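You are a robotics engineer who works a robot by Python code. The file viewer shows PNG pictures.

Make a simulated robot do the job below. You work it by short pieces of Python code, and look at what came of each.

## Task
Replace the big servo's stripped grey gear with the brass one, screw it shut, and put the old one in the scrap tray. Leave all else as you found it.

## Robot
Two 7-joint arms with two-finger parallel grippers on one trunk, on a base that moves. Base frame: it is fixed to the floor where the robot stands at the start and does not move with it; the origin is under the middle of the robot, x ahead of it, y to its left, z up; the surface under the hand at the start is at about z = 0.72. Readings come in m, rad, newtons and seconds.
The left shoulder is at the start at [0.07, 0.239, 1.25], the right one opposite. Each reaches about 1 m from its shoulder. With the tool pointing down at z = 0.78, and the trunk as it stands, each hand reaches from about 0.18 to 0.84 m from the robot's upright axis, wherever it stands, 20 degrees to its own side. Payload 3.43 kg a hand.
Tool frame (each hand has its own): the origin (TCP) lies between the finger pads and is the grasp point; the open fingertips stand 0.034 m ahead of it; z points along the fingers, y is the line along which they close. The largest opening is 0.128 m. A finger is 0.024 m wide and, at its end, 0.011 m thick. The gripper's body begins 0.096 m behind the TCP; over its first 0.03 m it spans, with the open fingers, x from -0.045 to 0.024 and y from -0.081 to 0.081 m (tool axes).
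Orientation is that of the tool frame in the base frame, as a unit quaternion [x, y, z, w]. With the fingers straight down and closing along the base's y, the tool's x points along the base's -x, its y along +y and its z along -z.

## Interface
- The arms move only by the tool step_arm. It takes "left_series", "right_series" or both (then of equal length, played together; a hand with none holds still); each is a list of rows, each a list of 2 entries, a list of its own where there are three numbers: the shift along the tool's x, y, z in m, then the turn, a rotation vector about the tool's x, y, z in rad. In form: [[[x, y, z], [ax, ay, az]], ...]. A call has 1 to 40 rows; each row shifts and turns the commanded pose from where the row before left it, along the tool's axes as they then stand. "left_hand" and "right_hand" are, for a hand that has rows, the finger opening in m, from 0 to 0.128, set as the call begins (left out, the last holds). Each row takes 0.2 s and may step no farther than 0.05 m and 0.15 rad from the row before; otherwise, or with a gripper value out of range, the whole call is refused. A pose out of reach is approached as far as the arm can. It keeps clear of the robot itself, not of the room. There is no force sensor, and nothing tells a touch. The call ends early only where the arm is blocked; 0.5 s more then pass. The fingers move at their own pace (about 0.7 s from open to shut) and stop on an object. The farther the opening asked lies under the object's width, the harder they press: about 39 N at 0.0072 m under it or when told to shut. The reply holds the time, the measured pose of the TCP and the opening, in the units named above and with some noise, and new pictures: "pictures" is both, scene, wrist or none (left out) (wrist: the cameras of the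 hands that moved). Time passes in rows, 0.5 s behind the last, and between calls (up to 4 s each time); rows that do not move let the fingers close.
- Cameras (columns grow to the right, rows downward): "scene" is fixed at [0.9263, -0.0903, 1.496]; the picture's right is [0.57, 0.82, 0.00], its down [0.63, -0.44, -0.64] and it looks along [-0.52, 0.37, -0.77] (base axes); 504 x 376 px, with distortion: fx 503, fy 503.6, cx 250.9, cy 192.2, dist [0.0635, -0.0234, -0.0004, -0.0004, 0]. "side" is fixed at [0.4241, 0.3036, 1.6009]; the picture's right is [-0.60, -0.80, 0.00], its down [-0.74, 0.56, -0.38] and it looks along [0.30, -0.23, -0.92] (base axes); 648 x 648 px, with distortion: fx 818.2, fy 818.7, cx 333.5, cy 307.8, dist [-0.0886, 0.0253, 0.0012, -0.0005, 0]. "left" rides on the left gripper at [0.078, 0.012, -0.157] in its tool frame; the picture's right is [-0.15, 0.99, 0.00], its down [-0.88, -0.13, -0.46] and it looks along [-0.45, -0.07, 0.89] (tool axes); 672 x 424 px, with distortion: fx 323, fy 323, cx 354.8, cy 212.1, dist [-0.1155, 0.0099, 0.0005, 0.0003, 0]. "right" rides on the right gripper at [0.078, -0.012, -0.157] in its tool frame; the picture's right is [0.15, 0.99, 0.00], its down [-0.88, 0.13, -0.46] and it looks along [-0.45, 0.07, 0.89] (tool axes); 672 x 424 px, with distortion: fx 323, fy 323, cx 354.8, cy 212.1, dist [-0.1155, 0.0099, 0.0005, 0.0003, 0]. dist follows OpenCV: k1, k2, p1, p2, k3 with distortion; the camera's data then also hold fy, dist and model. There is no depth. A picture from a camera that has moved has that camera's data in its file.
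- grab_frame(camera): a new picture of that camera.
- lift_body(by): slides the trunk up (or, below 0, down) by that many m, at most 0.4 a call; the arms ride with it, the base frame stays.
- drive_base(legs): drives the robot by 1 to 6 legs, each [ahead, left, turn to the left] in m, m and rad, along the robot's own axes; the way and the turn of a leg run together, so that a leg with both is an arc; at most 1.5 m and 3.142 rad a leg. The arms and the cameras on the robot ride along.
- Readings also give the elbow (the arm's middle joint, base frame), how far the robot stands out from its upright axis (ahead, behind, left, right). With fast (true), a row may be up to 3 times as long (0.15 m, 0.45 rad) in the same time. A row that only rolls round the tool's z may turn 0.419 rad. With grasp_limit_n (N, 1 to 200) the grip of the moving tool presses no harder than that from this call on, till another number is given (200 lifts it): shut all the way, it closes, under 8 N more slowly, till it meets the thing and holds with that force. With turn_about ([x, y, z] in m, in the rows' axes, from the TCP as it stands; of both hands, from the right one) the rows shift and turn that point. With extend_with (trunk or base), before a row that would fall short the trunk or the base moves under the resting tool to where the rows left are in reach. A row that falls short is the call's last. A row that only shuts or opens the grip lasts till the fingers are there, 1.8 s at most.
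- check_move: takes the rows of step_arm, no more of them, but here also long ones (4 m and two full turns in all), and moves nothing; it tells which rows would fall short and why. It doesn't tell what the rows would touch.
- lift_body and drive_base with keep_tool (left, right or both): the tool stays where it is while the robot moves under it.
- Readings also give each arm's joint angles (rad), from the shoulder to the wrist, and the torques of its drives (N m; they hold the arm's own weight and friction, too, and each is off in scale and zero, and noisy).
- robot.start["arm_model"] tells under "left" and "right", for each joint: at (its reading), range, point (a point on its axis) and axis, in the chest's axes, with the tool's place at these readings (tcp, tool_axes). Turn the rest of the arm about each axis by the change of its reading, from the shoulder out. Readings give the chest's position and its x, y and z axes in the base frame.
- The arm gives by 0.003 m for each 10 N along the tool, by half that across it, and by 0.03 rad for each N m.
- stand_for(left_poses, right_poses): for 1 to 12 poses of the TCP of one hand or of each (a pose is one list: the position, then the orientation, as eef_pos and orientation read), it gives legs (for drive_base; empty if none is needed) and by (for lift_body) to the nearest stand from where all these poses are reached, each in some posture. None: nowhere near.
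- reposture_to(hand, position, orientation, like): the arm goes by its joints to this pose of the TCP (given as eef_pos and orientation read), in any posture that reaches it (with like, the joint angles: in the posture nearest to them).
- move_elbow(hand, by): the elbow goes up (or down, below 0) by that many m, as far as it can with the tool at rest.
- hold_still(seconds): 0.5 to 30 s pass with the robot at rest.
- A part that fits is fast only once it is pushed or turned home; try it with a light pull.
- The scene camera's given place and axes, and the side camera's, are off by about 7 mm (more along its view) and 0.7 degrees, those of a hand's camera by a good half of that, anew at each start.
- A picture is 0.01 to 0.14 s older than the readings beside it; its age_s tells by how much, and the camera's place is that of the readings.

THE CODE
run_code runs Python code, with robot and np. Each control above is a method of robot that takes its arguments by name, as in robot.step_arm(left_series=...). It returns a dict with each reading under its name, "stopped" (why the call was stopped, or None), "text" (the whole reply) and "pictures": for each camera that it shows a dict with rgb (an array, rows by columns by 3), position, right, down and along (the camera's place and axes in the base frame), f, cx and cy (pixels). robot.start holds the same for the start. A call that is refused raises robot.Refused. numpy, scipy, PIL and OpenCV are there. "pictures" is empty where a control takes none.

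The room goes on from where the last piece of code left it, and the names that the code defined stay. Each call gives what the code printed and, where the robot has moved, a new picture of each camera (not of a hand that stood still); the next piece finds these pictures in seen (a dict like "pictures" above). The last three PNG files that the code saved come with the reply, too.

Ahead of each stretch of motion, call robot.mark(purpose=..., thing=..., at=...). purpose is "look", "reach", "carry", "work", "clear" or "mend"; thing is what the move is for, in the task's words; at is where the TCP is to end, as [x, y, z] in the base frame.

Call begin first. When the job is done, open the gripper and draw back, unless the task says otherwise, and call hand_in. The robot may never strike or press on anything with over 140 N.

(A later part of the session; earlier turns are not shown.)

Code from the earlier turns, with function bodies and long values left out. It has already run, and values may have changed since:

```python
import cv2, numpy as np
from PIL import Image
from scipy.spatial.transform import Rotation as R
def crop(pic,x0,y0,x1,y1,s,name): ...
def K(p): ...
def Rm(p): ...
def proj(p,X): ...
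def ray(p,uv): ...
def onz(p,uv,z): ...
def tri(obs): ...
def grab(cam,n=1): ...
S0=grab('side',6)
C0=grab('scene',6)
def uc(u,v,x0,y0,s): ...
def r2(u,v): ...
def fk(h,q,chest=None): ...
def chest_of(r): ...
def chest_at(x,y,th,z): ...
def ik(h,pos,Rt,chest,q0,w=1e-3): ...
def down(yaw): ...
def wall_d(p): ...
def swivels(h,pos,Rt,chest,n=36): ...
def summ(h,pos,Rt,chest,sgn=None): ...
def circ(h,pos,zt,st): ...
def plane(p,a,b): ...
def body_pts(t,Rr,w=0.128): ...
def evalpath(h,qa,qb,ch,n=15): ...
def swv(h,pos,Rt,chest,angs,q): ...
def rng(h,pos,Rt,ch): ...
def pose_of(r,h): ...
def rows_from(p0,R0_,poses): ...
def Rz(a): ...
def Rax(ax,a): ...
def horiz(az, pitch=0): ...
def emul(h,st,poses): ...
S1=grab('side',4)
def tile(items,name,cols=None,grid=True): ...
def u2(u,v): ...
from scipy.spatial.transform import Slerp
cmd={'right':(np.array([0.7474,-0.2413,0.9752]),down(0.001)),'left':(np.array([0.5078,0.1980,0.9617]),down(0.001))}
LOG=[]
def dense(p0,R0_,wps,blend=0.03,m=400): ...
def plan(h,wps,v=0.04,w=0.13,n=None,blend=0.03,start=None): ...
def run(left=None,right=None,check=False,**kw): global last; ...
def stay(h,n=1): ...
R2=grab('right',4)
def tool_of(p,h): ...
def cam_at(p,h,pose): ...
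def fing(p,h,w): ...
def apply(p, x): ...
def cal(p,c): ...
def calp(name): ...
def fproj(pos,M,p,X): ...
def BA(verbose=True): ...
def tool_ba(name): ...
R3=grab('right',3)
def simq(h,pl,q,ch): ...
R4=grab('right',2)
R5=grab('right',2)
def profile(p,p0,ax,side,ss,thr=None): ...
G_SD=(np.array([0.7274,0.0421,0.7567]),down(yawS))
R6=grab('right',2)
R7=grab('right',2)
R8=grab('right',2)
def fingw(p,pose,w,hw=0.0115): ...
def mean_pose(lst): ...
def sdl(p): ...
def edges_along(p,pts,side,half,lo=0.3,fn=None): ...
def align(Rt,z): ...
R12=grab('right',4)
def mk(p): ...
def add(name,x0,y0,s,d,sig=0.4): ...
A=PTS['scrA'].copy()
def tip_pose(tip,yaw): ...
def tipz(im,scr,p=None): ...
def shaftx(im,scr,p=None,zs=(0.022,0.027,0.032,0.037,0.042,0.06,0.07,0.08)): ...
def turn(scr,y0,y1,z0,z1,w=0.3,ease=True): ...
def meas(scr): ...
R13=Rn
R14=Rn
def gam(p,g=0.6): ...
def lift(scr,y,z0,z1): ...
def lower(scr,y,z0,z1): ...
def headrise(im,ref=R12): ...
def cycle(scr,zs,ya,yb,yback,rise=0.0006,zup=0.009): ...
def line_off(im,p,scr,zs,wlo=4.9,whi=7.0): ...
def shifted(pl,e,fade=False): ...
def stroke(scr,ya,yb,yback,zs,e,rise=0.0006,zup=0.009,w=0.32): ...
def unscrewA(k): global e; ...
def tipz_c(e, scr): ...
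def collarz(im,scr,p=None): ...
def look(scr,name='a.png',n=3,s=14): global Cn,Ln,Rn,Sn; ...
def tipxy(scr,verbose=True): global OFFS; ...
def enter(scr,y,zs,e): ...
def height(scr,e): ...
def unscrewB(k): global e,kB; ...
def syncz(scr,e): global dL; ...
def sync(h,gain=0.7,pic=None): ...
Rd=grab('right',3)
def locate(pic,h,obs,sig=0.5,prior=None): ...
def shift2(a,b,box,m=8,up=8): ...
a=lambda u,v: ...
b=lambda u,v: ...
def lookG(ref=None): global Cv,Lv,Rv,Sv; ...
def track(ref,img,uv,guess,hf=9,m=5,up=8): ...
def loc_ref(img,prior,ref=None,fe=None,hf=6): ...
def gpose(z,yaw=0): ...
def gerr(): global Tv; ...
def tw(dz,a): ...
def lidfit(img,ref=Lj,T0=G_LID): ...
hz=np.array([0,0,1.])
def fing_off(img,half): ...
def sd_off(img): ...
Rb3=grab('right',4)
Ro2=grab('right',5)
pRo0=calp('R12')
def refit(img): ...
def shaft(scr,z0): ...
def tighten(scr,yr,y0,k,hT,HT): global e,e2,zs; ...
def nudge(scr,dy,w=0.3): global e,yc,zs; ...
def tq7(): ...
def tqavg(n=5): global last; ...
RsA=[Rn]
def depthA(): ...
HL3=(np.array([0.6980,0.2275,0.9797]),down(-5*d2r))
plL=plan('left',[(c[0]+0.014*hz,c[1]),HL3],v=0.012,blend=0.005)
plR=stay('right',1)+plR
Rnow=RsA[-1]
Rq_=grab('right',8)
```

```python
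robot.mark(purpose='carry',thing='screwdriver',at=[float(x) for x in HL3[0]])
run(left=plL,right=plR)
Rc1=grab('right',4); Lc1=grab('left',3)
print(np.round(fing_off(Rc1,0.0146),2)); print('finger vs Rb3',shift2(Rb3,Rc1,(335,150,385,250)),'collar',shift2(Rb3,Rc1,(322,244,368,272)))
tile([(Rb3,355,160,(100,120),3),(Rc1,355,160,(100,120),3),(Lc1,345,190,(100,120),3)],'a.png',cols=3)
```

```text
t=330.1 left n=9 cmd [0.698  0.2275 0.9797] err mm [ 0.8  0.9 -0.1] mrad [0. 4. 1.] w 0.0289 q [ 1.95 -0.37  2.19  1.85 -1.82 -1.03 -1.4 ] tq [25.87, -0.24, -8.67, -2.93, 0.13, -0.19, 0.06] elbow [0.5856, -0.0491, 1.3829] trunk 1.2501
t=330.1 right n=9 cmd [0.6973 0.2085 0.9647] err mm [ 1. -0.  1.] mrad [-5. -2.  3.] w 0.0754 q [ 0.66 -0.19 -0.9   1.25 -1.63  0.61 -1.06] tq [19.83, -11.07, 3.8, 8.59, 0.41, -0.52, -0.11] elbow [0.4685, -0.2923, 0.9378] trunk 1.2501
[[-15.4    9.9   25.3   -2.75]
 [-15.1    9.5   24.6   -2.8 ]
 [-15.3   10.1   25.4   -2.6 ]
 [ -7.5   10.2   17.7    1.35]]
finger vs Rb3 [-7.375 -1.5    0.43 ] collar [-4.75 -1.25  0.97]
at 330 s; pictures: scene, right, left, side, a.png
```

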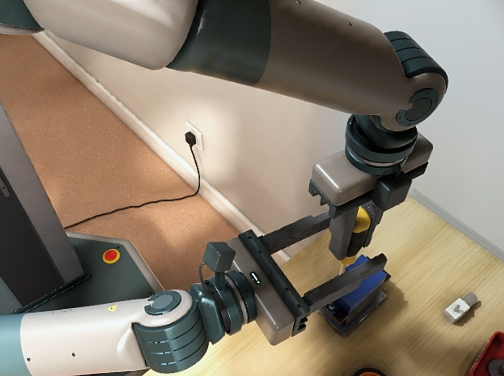

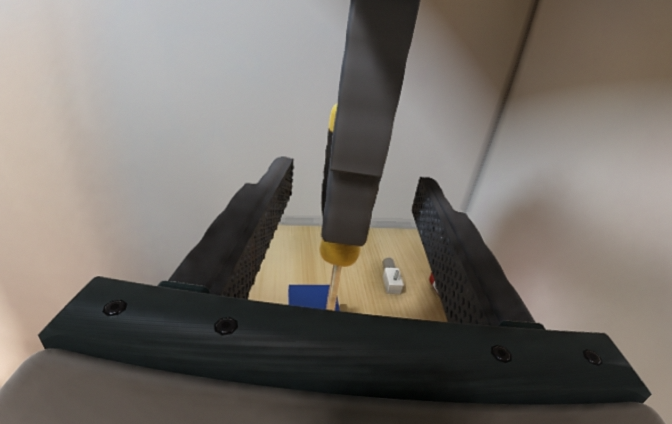

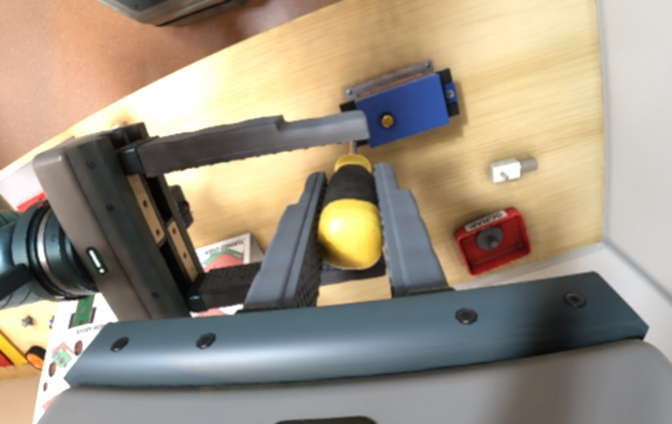

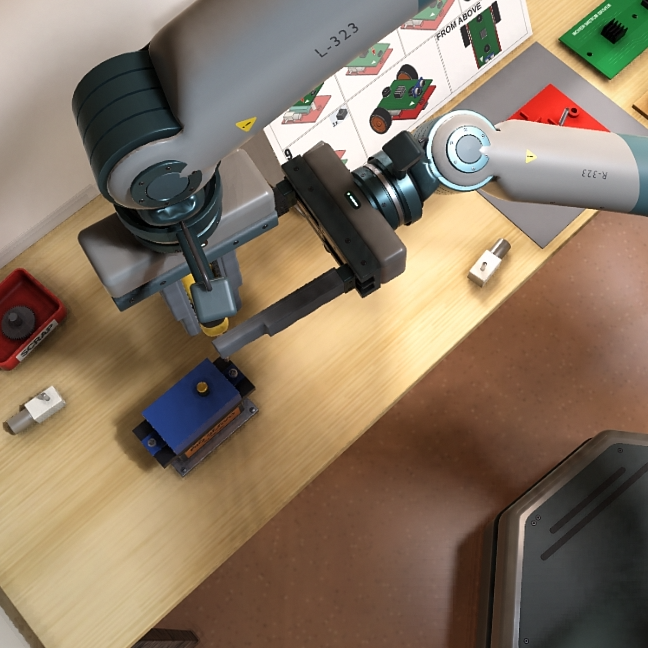

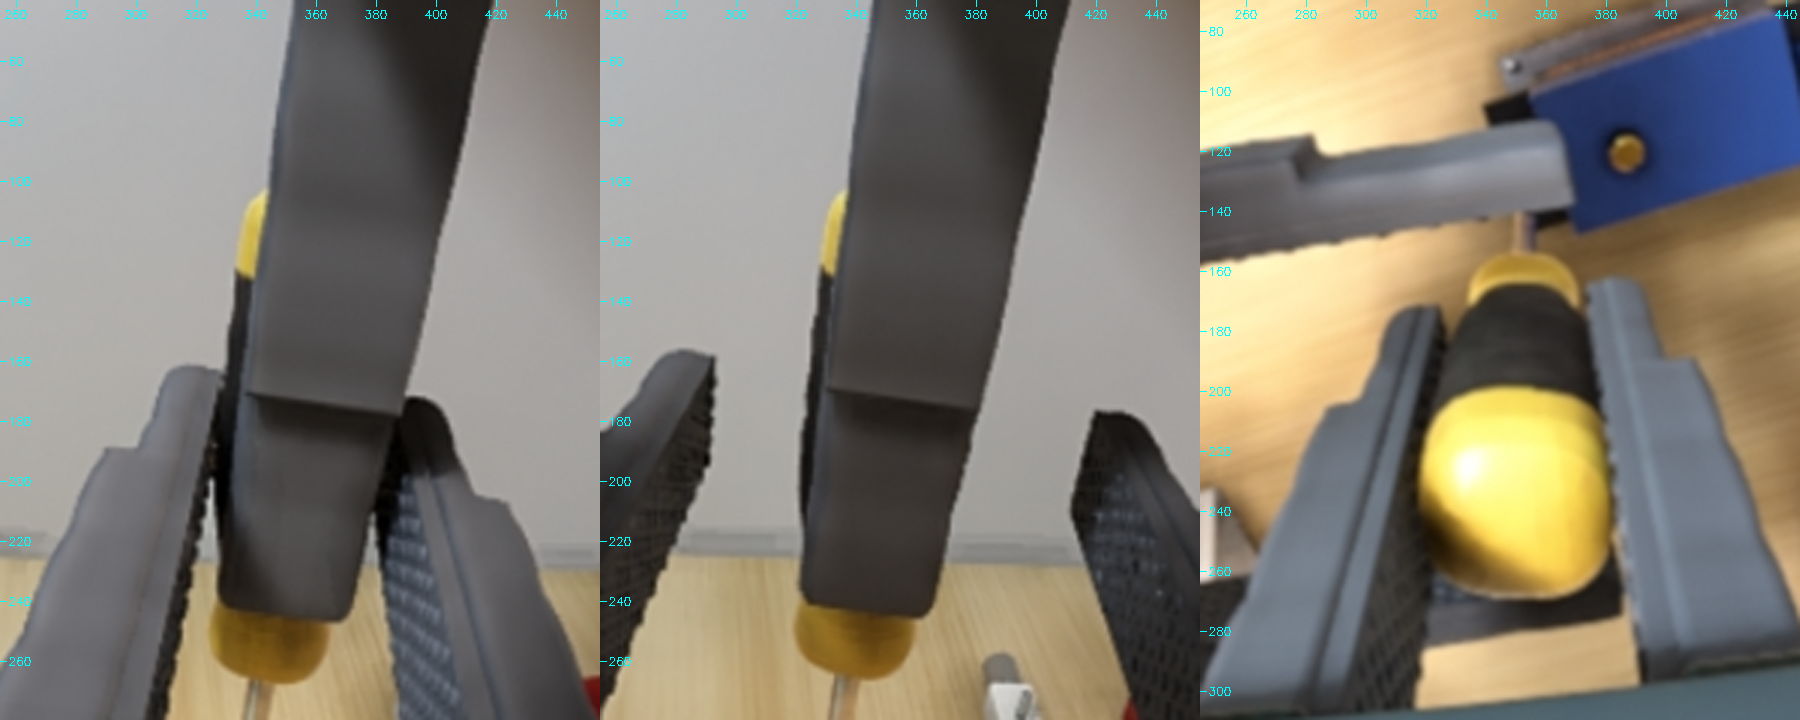

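```python
robot.mark(purpose='reach',thing='screwdriver',at=[float(x) for x in cmd['right'][0]+[-0.0028,0,0]])
c=cmd['right']; tg=(c[0]+c[1]@np.array([0.0003,-0.0028,0.0]),c[1])
run(right=[tg,tg],right_hand=0.040)
Rc2=grab('right',3); o=fing_off(Rc2,0.0146)[:3,3].mean(); print('off',o)
if abs(o)<1.2:
    run(right=stay('right',2),right_hand=0.0)
    Rc3=grab('right',3); Lc3=grab('left',3); print(np.round(fing_off(Rc3,0.0146),2),'collar',shift2(Rb3,Rc3,(322,244,368,272)))
    tile([(Rb3,355,160,(100,120),3),(Rc3,355,160,(100,120),3),(Lc3,345,190,(100,120),3)],'a.png',cols=3)
```

```text
t=330.6 right n=2 cmd [0.6946 0.2088 0.965 ] err mm [1.3 0.5 1.3] mrad [-4. -3.  0.] w 0.0405 q [ 0.66 -0.19 -0.91  1.26 -1.64  0.6  -1.05] tq [19.8, -10.82, 3.16, 9.96, 0.41, -0.43, -0.22] elbow [0.4721, -0.2928, 0.9336] trunk 1.2501
off -0.29999999999999866
t=331.3 right n=2 cmd [0.6946 0.2088 0.965 ] err mm [0.8 0.5 1.5] mrad [-4. -1.  2.] w 0.0327 q [ 0.66 -0.19 -0.91  1.26 -1.64  0.6  -1.04] tq [21.06, -12.44, 2.38, 9.24, 0.69, -0.35, -0.31] elbow [0.4683, -0.2928, 0.933] trunk 1.2501
[[-12.7   12.8   25.5    0.05]
 [-12.5   12.6   25.1    0.05]
 [-12.6   12.9   25.5    0.15]
 [ -7.5   13.    20.5    2.75]] collar [-0.5   -0.125  0.99 ]
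at 331 s; pictures: scene, right, side, a.png
```

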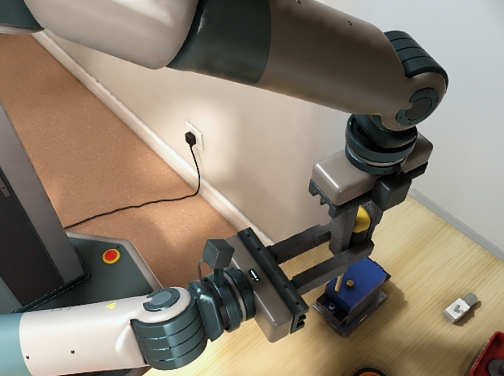

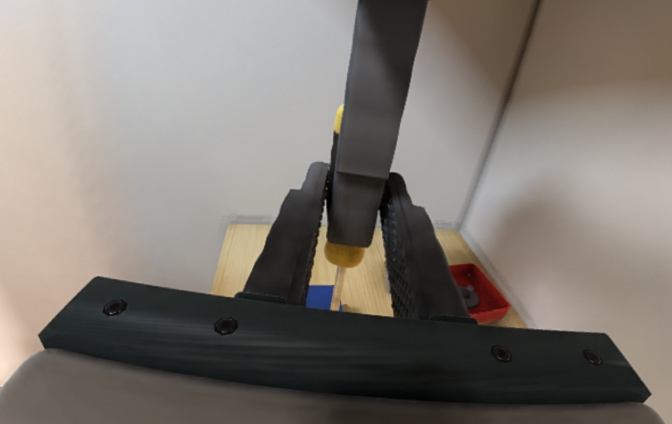

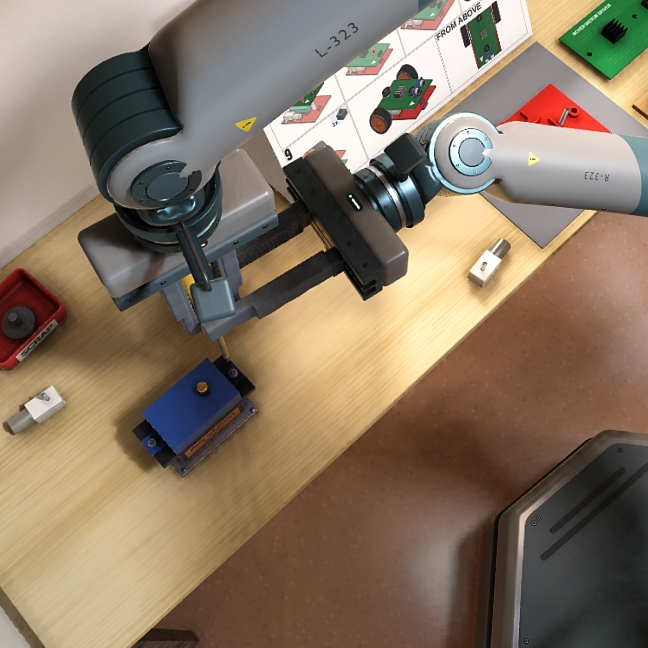

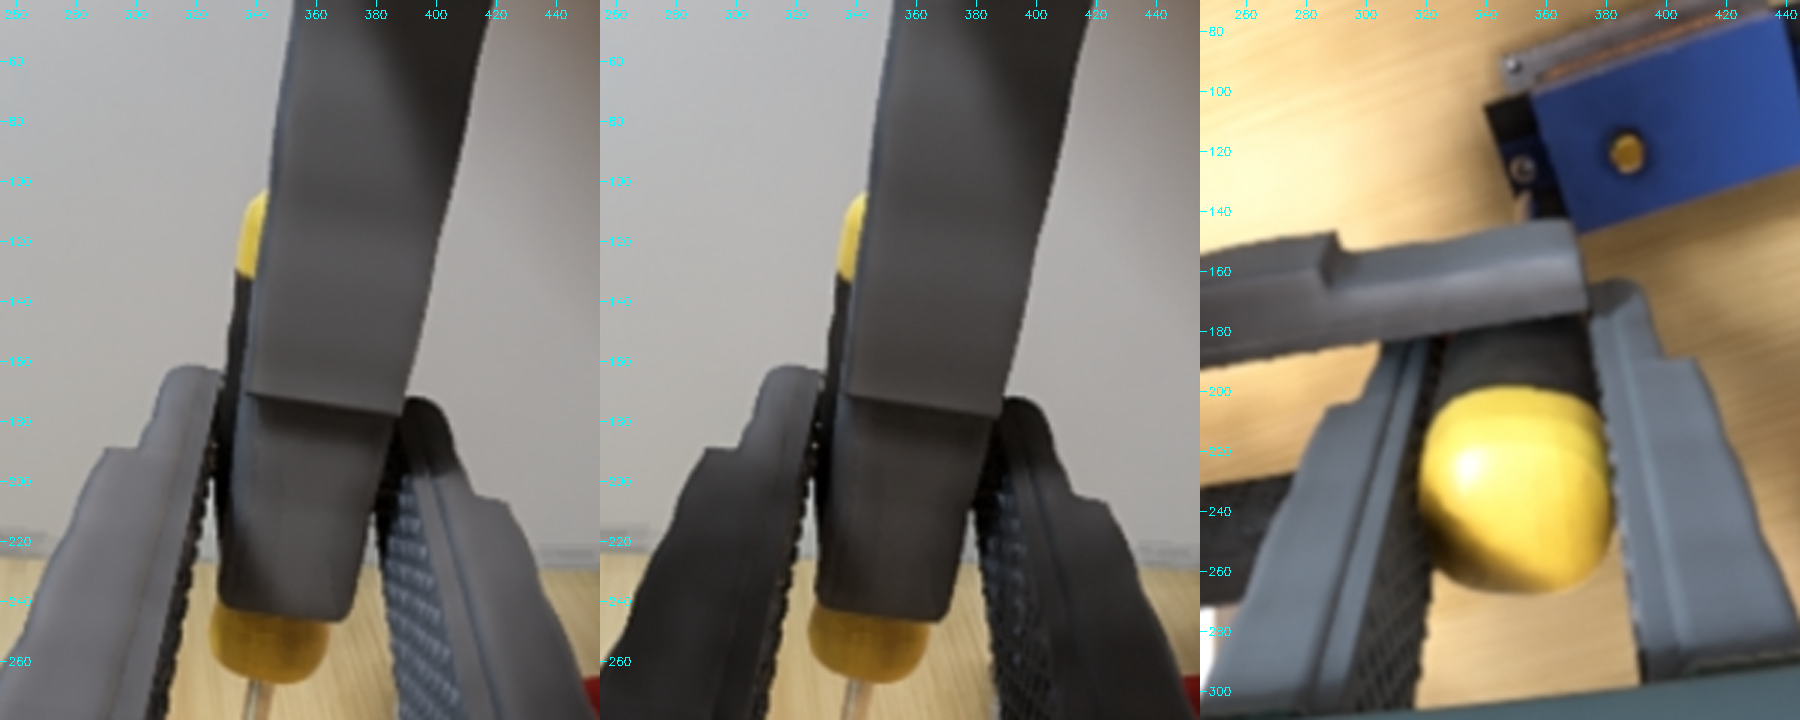

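```python
c=cmd['left']; upL=(c[0]+0.095*hz,c[1])
robot.mark(purpose='clear',thing='screwdriver',at=[float(x) for x in upL[0]])
run(left=stay('left',2)+plan('left',[upL],v=0.025),left_hand=0.05)
Rc4=grab('right',3); print('sd in R',shift2(Rd,Rc4,(325,100,400,268)))
for h_,c_,r_ in LOG:
    if r_['time']<26 and h_=='right': print(r_['time'],np.round(c_[0],4),np.round(r_['right_eef_pos'],4),r_['right_width'],np.round(r_['right_joint angles'],2),r_['right_elbow'])
print(G_SD)
sync('right',pic=Rc4)
c=cmd['right']; overSD=(G_SD[0]+0.012*hz,G_SD[1])
mid=Slerp([0,1],R.from_matrix([c[1],G_SD[1]]))
plR=plan('right',[(np.array([0.703,0.14,0.945]),mid(0.3).as_matrix()),(G_SD[0]+[0,0.005,0.085],mid(0.93).as_matrix()),(G_SD[0]+0.05*hz,G_SD[1]),overSD],v=0.028,w=0.125)
tipl=np.array([-0.149,0,0.028])
for p,Rr in plR: print(np.round(p,3),'tip',np.round(p+Rr@tipl,3),'cam',np.round(p+Rr@np.array([0.078,-0.012,-0.157]),3))
print(run(right=plR,check=True))
tile([(R5,345,190,(150,150),3),(R6,345,190,(150,150),3),(R7,345,190,(150,150),3),(R8,345,190,(150,150),3),(Rc4,345,190,(150,150),3),(R3,345,190,(150,150),3)],'a.png',cols=3)
```

```text
t=333.6 left n=8 cmd [0.698  0.2275 1.0747] err mm [ 0.7 -0.8 -0.4] mrad [-6. -2. -1.] w 0.0499 q [ 2.14 -0.36  2.19  1.84 -2.02 -1.1  -1.29] tq [24.56, 0.26, -7.73, -4.59, 0.11, -0.2, -0.01] elbow [0.5547, -0.0471, 1.4536] trunk 1.2497
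sd in R [0.    0.375 0.99 ]
6.5 [0.723 0.008 0.835] [0.7193 0.0109 0.837 ] 0.0601 [ 1.1  -0.16 -1.33  1.14 -2.13  1.64 -0.2 ] [0.5733, -0.2993, 1.0681]
8.1 [0.729  0.0046 0.7575] [0.7243 0.0066 0.7593] 0.0601 [ 1.03 -0.19 -1.39  0.97 -2.17  1.49 -0.31] [0.5589, -0.2877, 1.0439]
8.9 [0.7252 0.0063 0.7594] [0.726  0.0062 0.7587] 0.0262 [ 1.03 -0.19 -1.39  0.97 -2.16  1.49 -0.32] [0.559, -0.2841, 1.0441]
10.1 [0.7252 0.0063 0.8094] [0.7265 0.0066 0.8092] 0.0001 [ 1.09 -0.17 -1.36  1.08 -2.12  1.58 -0.26] [0.5701, -0.2986, 1.0642]
12.3 [0.7274 0.0421 0.7567] [0.7287 0.0429 0.7551] 0.06 [ 1.04 -0.31 -1.39  0.78 -2.16  1.45 -0.38] [0.5452, -0.2391, 1.0533]
13.3 [0.7274 0.0421 0.7567] [0.7285 0.0431 0.7548] 0.0326 [ 1.04 -0.31 -1.39  0.78 -2.16  1.45 -0.37] [0.5476, -0.2398, 1.0534]
14.7 [0.7274 0.0421 0.7867] [0.7286 0.0425 0.7867] 0.0326 [ 1.08 -0.29 -1.38  0.86 -2.14  1.51 -0.33] [0.555, -0.2496, 1.0671]
19.5 [0.6941 0.2075 0.9674] [0.6961 0.2081 0.9668] 0.0326 [ 0.66 -0.18 -0.92  1.28 -1.67  0.6  -1.  ] [0.4708, -0.2998, 0.9339]
23.4 [0.6955 0.2077 0.9667] [0.6964 0.2076 0.967 ] 0.0746 [ 0.67 -0.18 -0.92  1.27 -1.67  0.61 -1.  ] [0.4718, -0.2934, 0.9335]
25.5 [0.6893 0.1519 0.835 ] [0.6903 0.1506 0.8344] 0.0746 [ 0.5  -0.15 -0.8   1.1  -1.41  0.71 -1.51] [0.4221, -0.3103, 0.8929]
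(array([0.7274, 0.0421, 0.7567]), array([[ 0.1167,  0.9932,  0.    ],
       [ 0.9932, -0.1167,  0.    ],
       [ 0.    ,  0.    , -1.    ]]))
  sync right [ 0.5 -1.2  0.2] [-5. -1.  2.]
[0.696 0.201 0.963] tip [0.697 0.212 0.812] cam [0.671 0.055 1.058]
[0.698 0.186 0.959] tip [0.697 0.183 0.807] cam [0.674 0.05  1.068]
[0.7   0.168 0.953] tip [0.697 0.146 0.803] cam [0.677 0.046 1.078]
[0.702 0.15  0.948] tip [0.698 0.11  0.801] cam [0.68  0.044 1.086]
[0.704 0.135 0.939] tip [0.698 0.078 0.798] cam [0.685 0.046 1.089]
[0.708 0.123 0.926] tip [0.7   0.049 0.793] cam [0.69  0.053 1.086]
[0.711 0.111 0.913] tip [0.701 0.022 0.79 ] cam [0.695 0.061 1.08 ]
[0.714 0.099 0.899] tip [ 0.702 -0.004  0.788] cam [0.7   0.07  1.072]
[0.717 0.087 0.886] tip [ 0.704 -0.028  0.789] cam [0.705 0.079 1.061]
[0.72  0.075 0.873] tip [ 0.706 -0.051  0.79 ] cam [0.71  0.088 1.048]
[0.723 0.063 0.86 ] tip [ 0.708 -0.072  0.793] cam [0.715 0.097 1.032]
[0.726 0.052 0.845] tip [ 0.71  -0.09   0.795] cam [0.721 0.106 1.012]
[0.727 0.045 0.82 ] tip [ 0.71  -0.102  0.785] cam [0.724 0.116 0.981]
[0.727 0.042 0.793] tip [ 0.71  -0.106  0.765] cam [0.725 0.121 0.95 ]
[0.727 0.042 0.775] tip [ 0.71  -0.106  0.747] cam [0.725 0.121 0.932]
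[0.727 0.042 0.769] tip [ 0.71  -0.106  0.741] cam [0.725 0.121 0.926]
every row is in reach
at 334 s; pictures: scene, left, side
```

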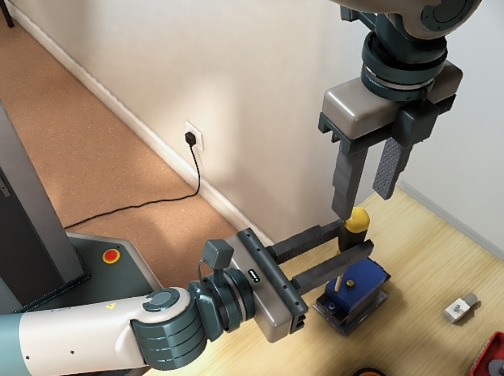

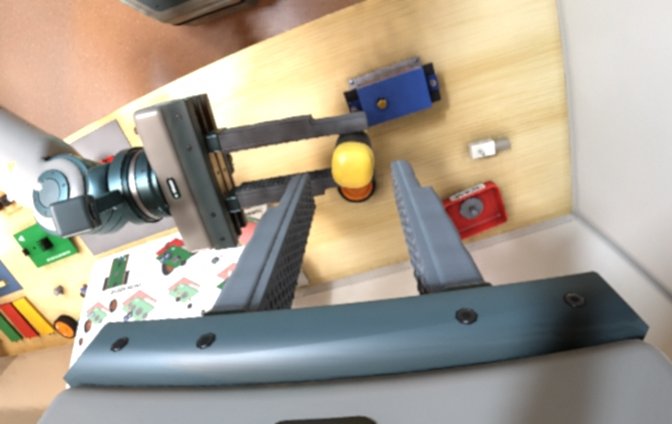

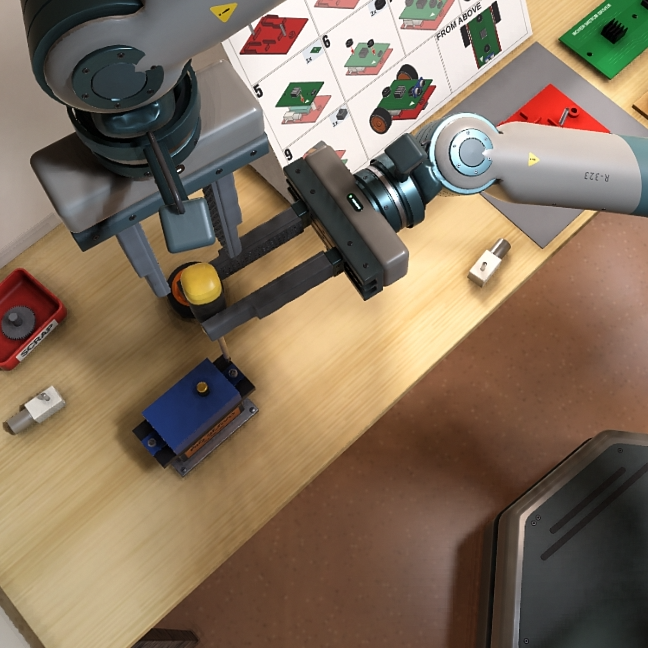

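View /workdir/runs/start0/a.png

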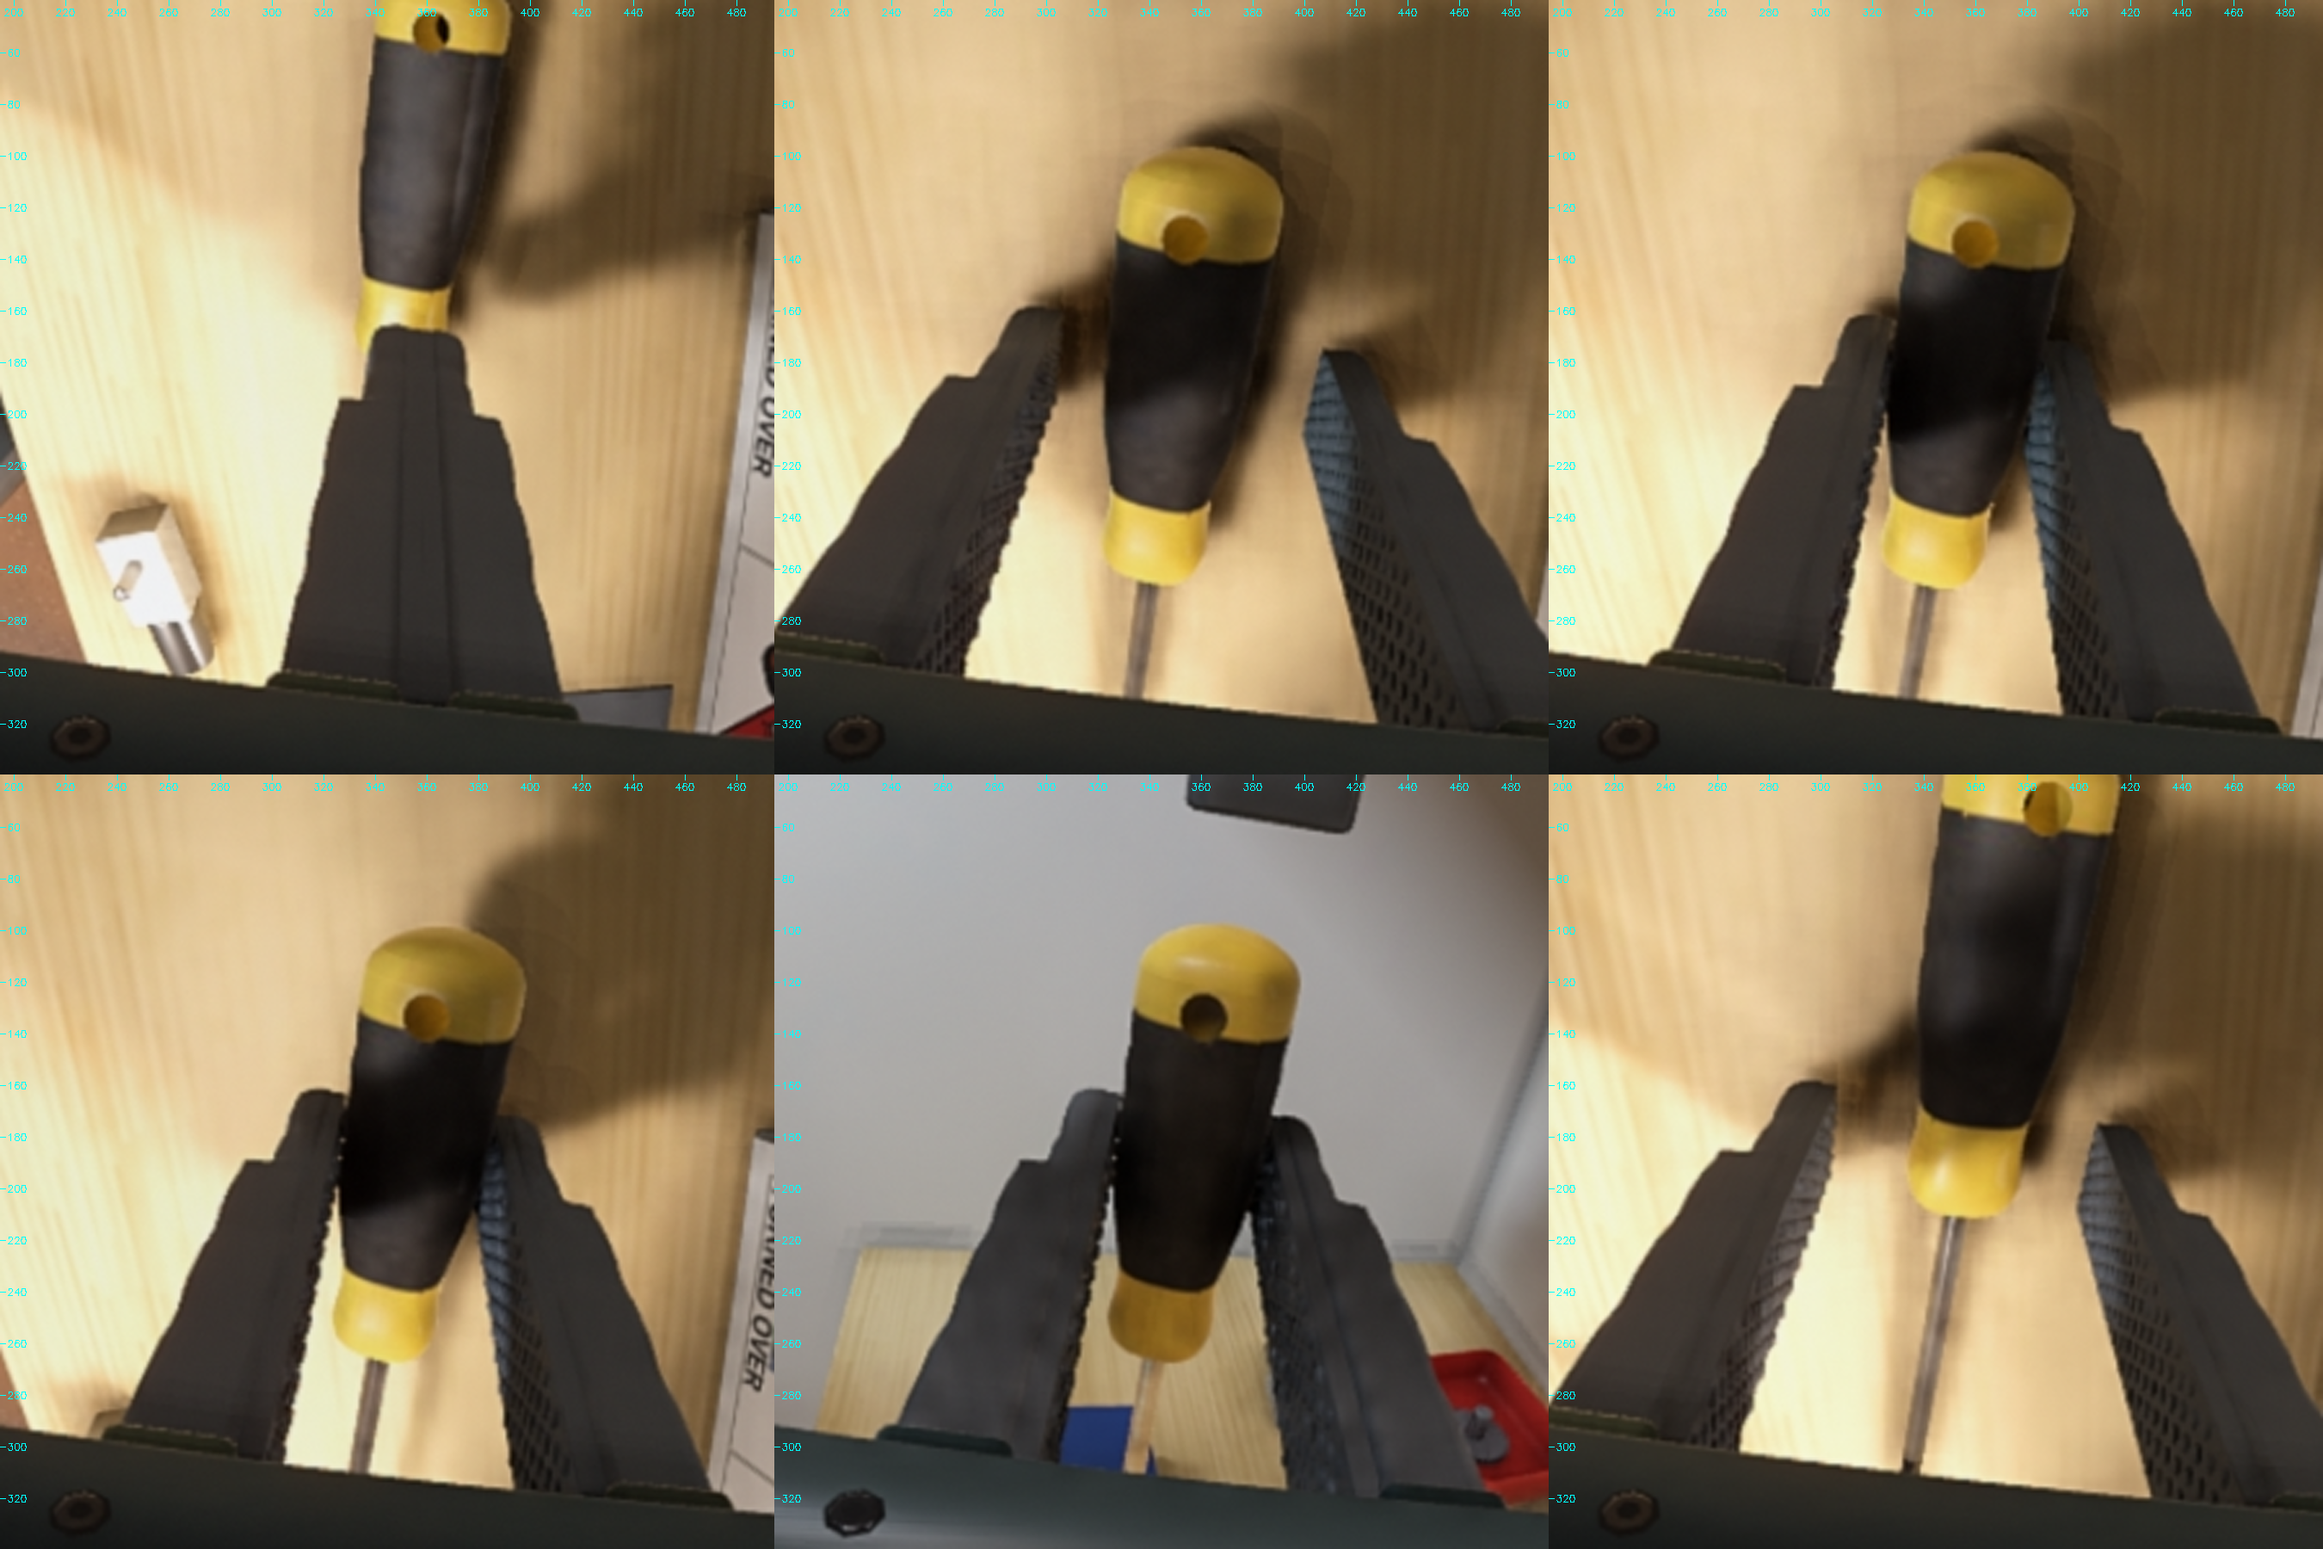

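```python
Image.fromarray(np.hstack([S0['rgb'],S1['rgb']])).save('s01.png')
tile([(R2,345,190,(150,150),2),(R3,345,190,(150,150),2),(R4,345,190,(150,150),2),(R5,345,190,(150,150),2),(R6,345,190,(150,150),2),(R7,345,190,(150,150),2),(R8,345,190,(150,150),2),(Rc4,345,190,(150,150),2)],'b.png',cols=4)
```

```text
at 334 s; pictures: s01.png
```

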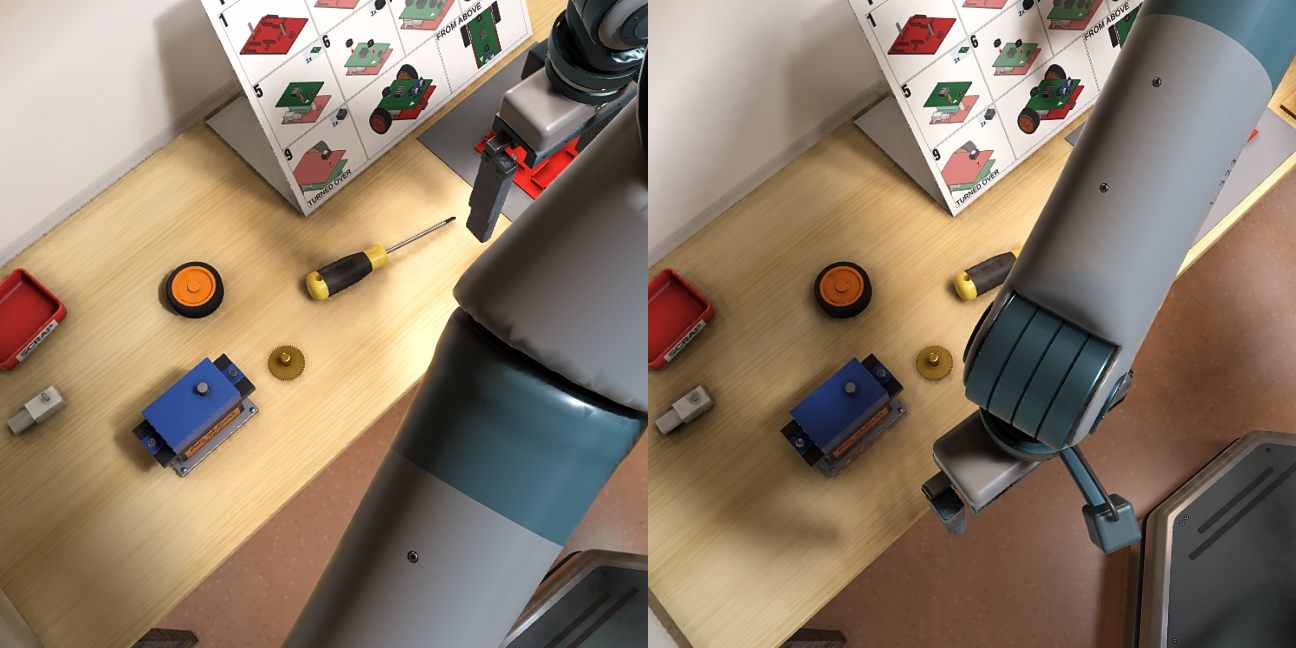

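```python
END=(np.array([0.7292,0.0428,0.7560]),G_SD[1])
plR=plan('right',[(np.array([0.703,0.14,0.945]),mid(0.3).as_matrix()),(END[0]+[-0.001,0.005,0.085],mid(0.93).as_matrix()),(END[0]+0.05*hz,END[1]),(END[0]+0.016*hz,END[1])],v=0.028,w=0.125)
plR=plR[:-1]+[(END[0]+z_*hz,END[1]) for z_ in (0.012,0.005,0.0015,0.0)]
print(np.round([p for p,_ in plR[-7:]],4)); print(run(right=plR,check=True))
robot.mark(purpose='carry',thing='screwdriver',at=[float(x) for x in END[0]])
run(right=plR)
Rd1=grab('right',3); print('sd in R',shift2(R7,Rd1,(325,100,400,268)))
T7=tool_of(R7,'right'); Td=tool_of(Rd1,'right'); print(np.round(T7[0],4),np.round(Td[0],4))
tile([(R7,380,190,(170,150),2),(Rd1,380,190,(170,150),2)],'a.png')
```

```text
[[0.7286 0.0457 0.8229]
 [0.7291 0.0431 0.7962]
 [0.7292 0.0428 0.7787]
 [0.7292 0.0428 0.768 ]
 [0.7292 0.0428 0.761 ]
 [0.7292 0.0428 0.7575]
 [0.7292 0.0428 0.756 ]]
every row is in reach
t=337.8 right n=19 cmd [0.7292 0.0428 0.756 ] err mm [ 1.   1.3 -0.8] mrad [-0. -6. -1.] w 0.0327 q [ 1.06 -0.3  -1.44  0.78 -2.12  1.42 -0.35] tq [24.07, -8.24, 3.99, 4.63, -0.18, 0.09, -0.2] elbow [0.5502, -0.2401, 1.065] trunk 1.2497
sd in R [ 0.125 -0.125  0.99 ]
[0.7284 0.0428 0.7551] [0.7296 0.044  0.7554]
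at 338 s; pictures: scene, right, side, a.png
```

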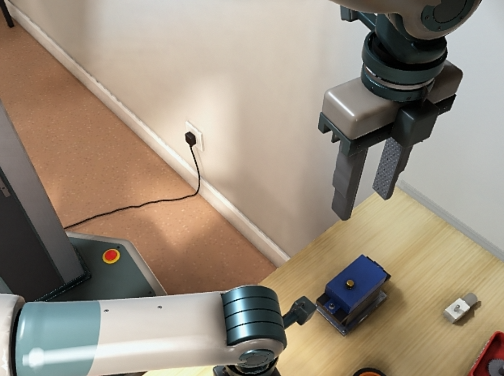

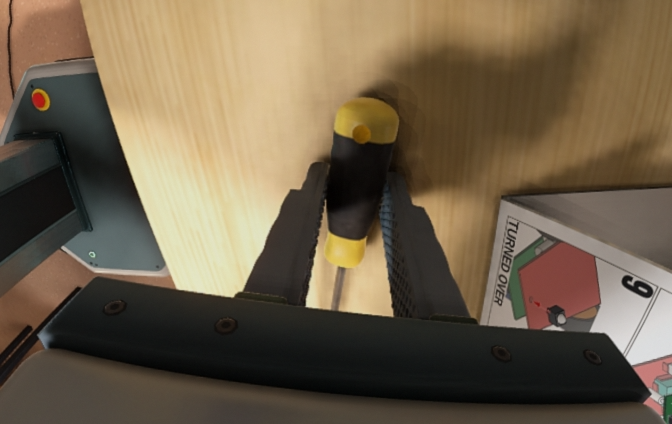

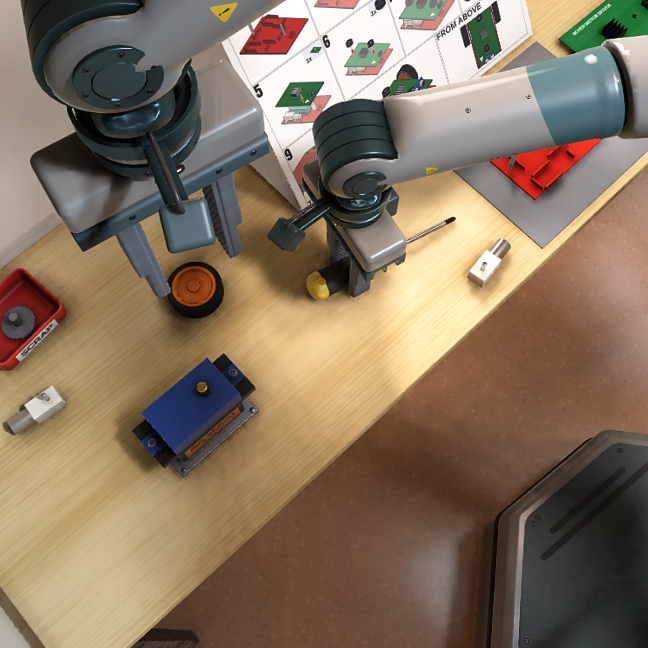

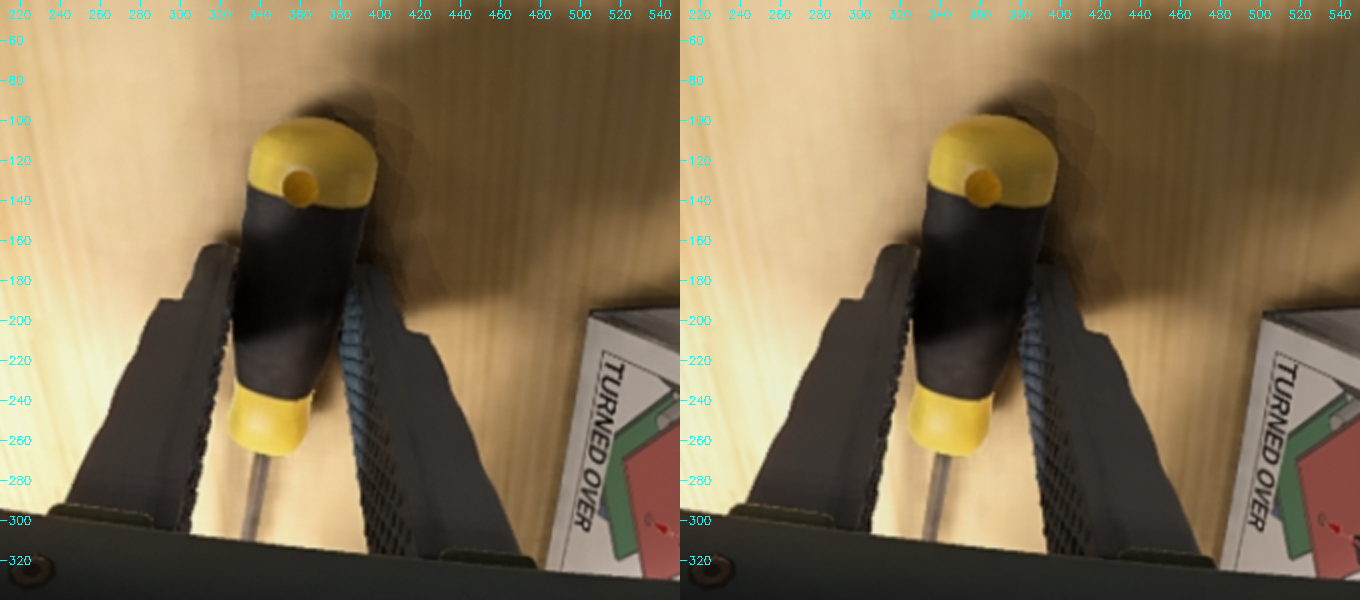

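```python
c=cmd['right']; OUT=(c[0]+[-0.05,-0.01,0.13],c[1])
robot.mark(purpose='clear',thing='screwdriver',at=[float(x) for x in OUT[0]])
pl=stay('right',2)+plan('right',[(c[0]+0.05*hz,c[1]),OUT],v=0.028)
print(run(right=pl,check=True))
run(right=pl,right_hand=0.06)
Sf=grab('side',4); Cf=grab('scene',4); Lf2=grab('left',4); Rf=grab('right',3)
Image.fromarray(np.hstack([S0['rgb'],Sf['rgb']])).save('f1.png')
tile([(gam(S0,0.7),196,412,(75,70),5),(gam(Sf,0.7),196,412,(75,70),5),(gam(Lf2,0.8),430,150,(100,90),4),(gam(Cf,0.7),352,293,(50,48),7)],'f2.png',cols=2)
Image.fromarray(np.hstack([C0['rgb'],Cf['rgb']])).save('f3.png')
for nm_,box in dict(wheel=(165,260,225,320),motor=(5,385,68,438),tray=(30,270,70,340),card=(280,150,350,215),base=(172,440,215,478),lid=(140,400,175,440),headB=(145,435,158,448),headA=(227,365,240,379)).items(): print(nm_,shift2(S0,Sf,box,m=6))
```

```text
every row is in reach
t=340.5 right n=10 cmd [0.6792 0.0328 0.886 ] err mm [-0.1  0.6  0.6] mrad [-0. -6. -1.] w 0.0597 q [ 1.16 -0.18 -1.35  1.29 -2.05  1.72 -0.07] tq [24.43, -5.52, 8.04, 4.77, 0.0, 0.24, -0.09] elbow [0.5829, -0.2945, 1.0934] trunk 1.2497
wheel [0.125 0.    0.91 ]
motor [0.125 0.    0.86 ]
tray [ 0.125 -0.25   0.94 ]
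card [0.   0.   0.43]
base [-0.125  0.25   0.94 ]
lid [-0.125  0.375  0.97 ]
headB [0.125 0.125 0.96 ]
headA [0.   0.25 0.9 ]
at 341 s; pictures: scene, right, side, f1.png, f2.png, f3.png
```

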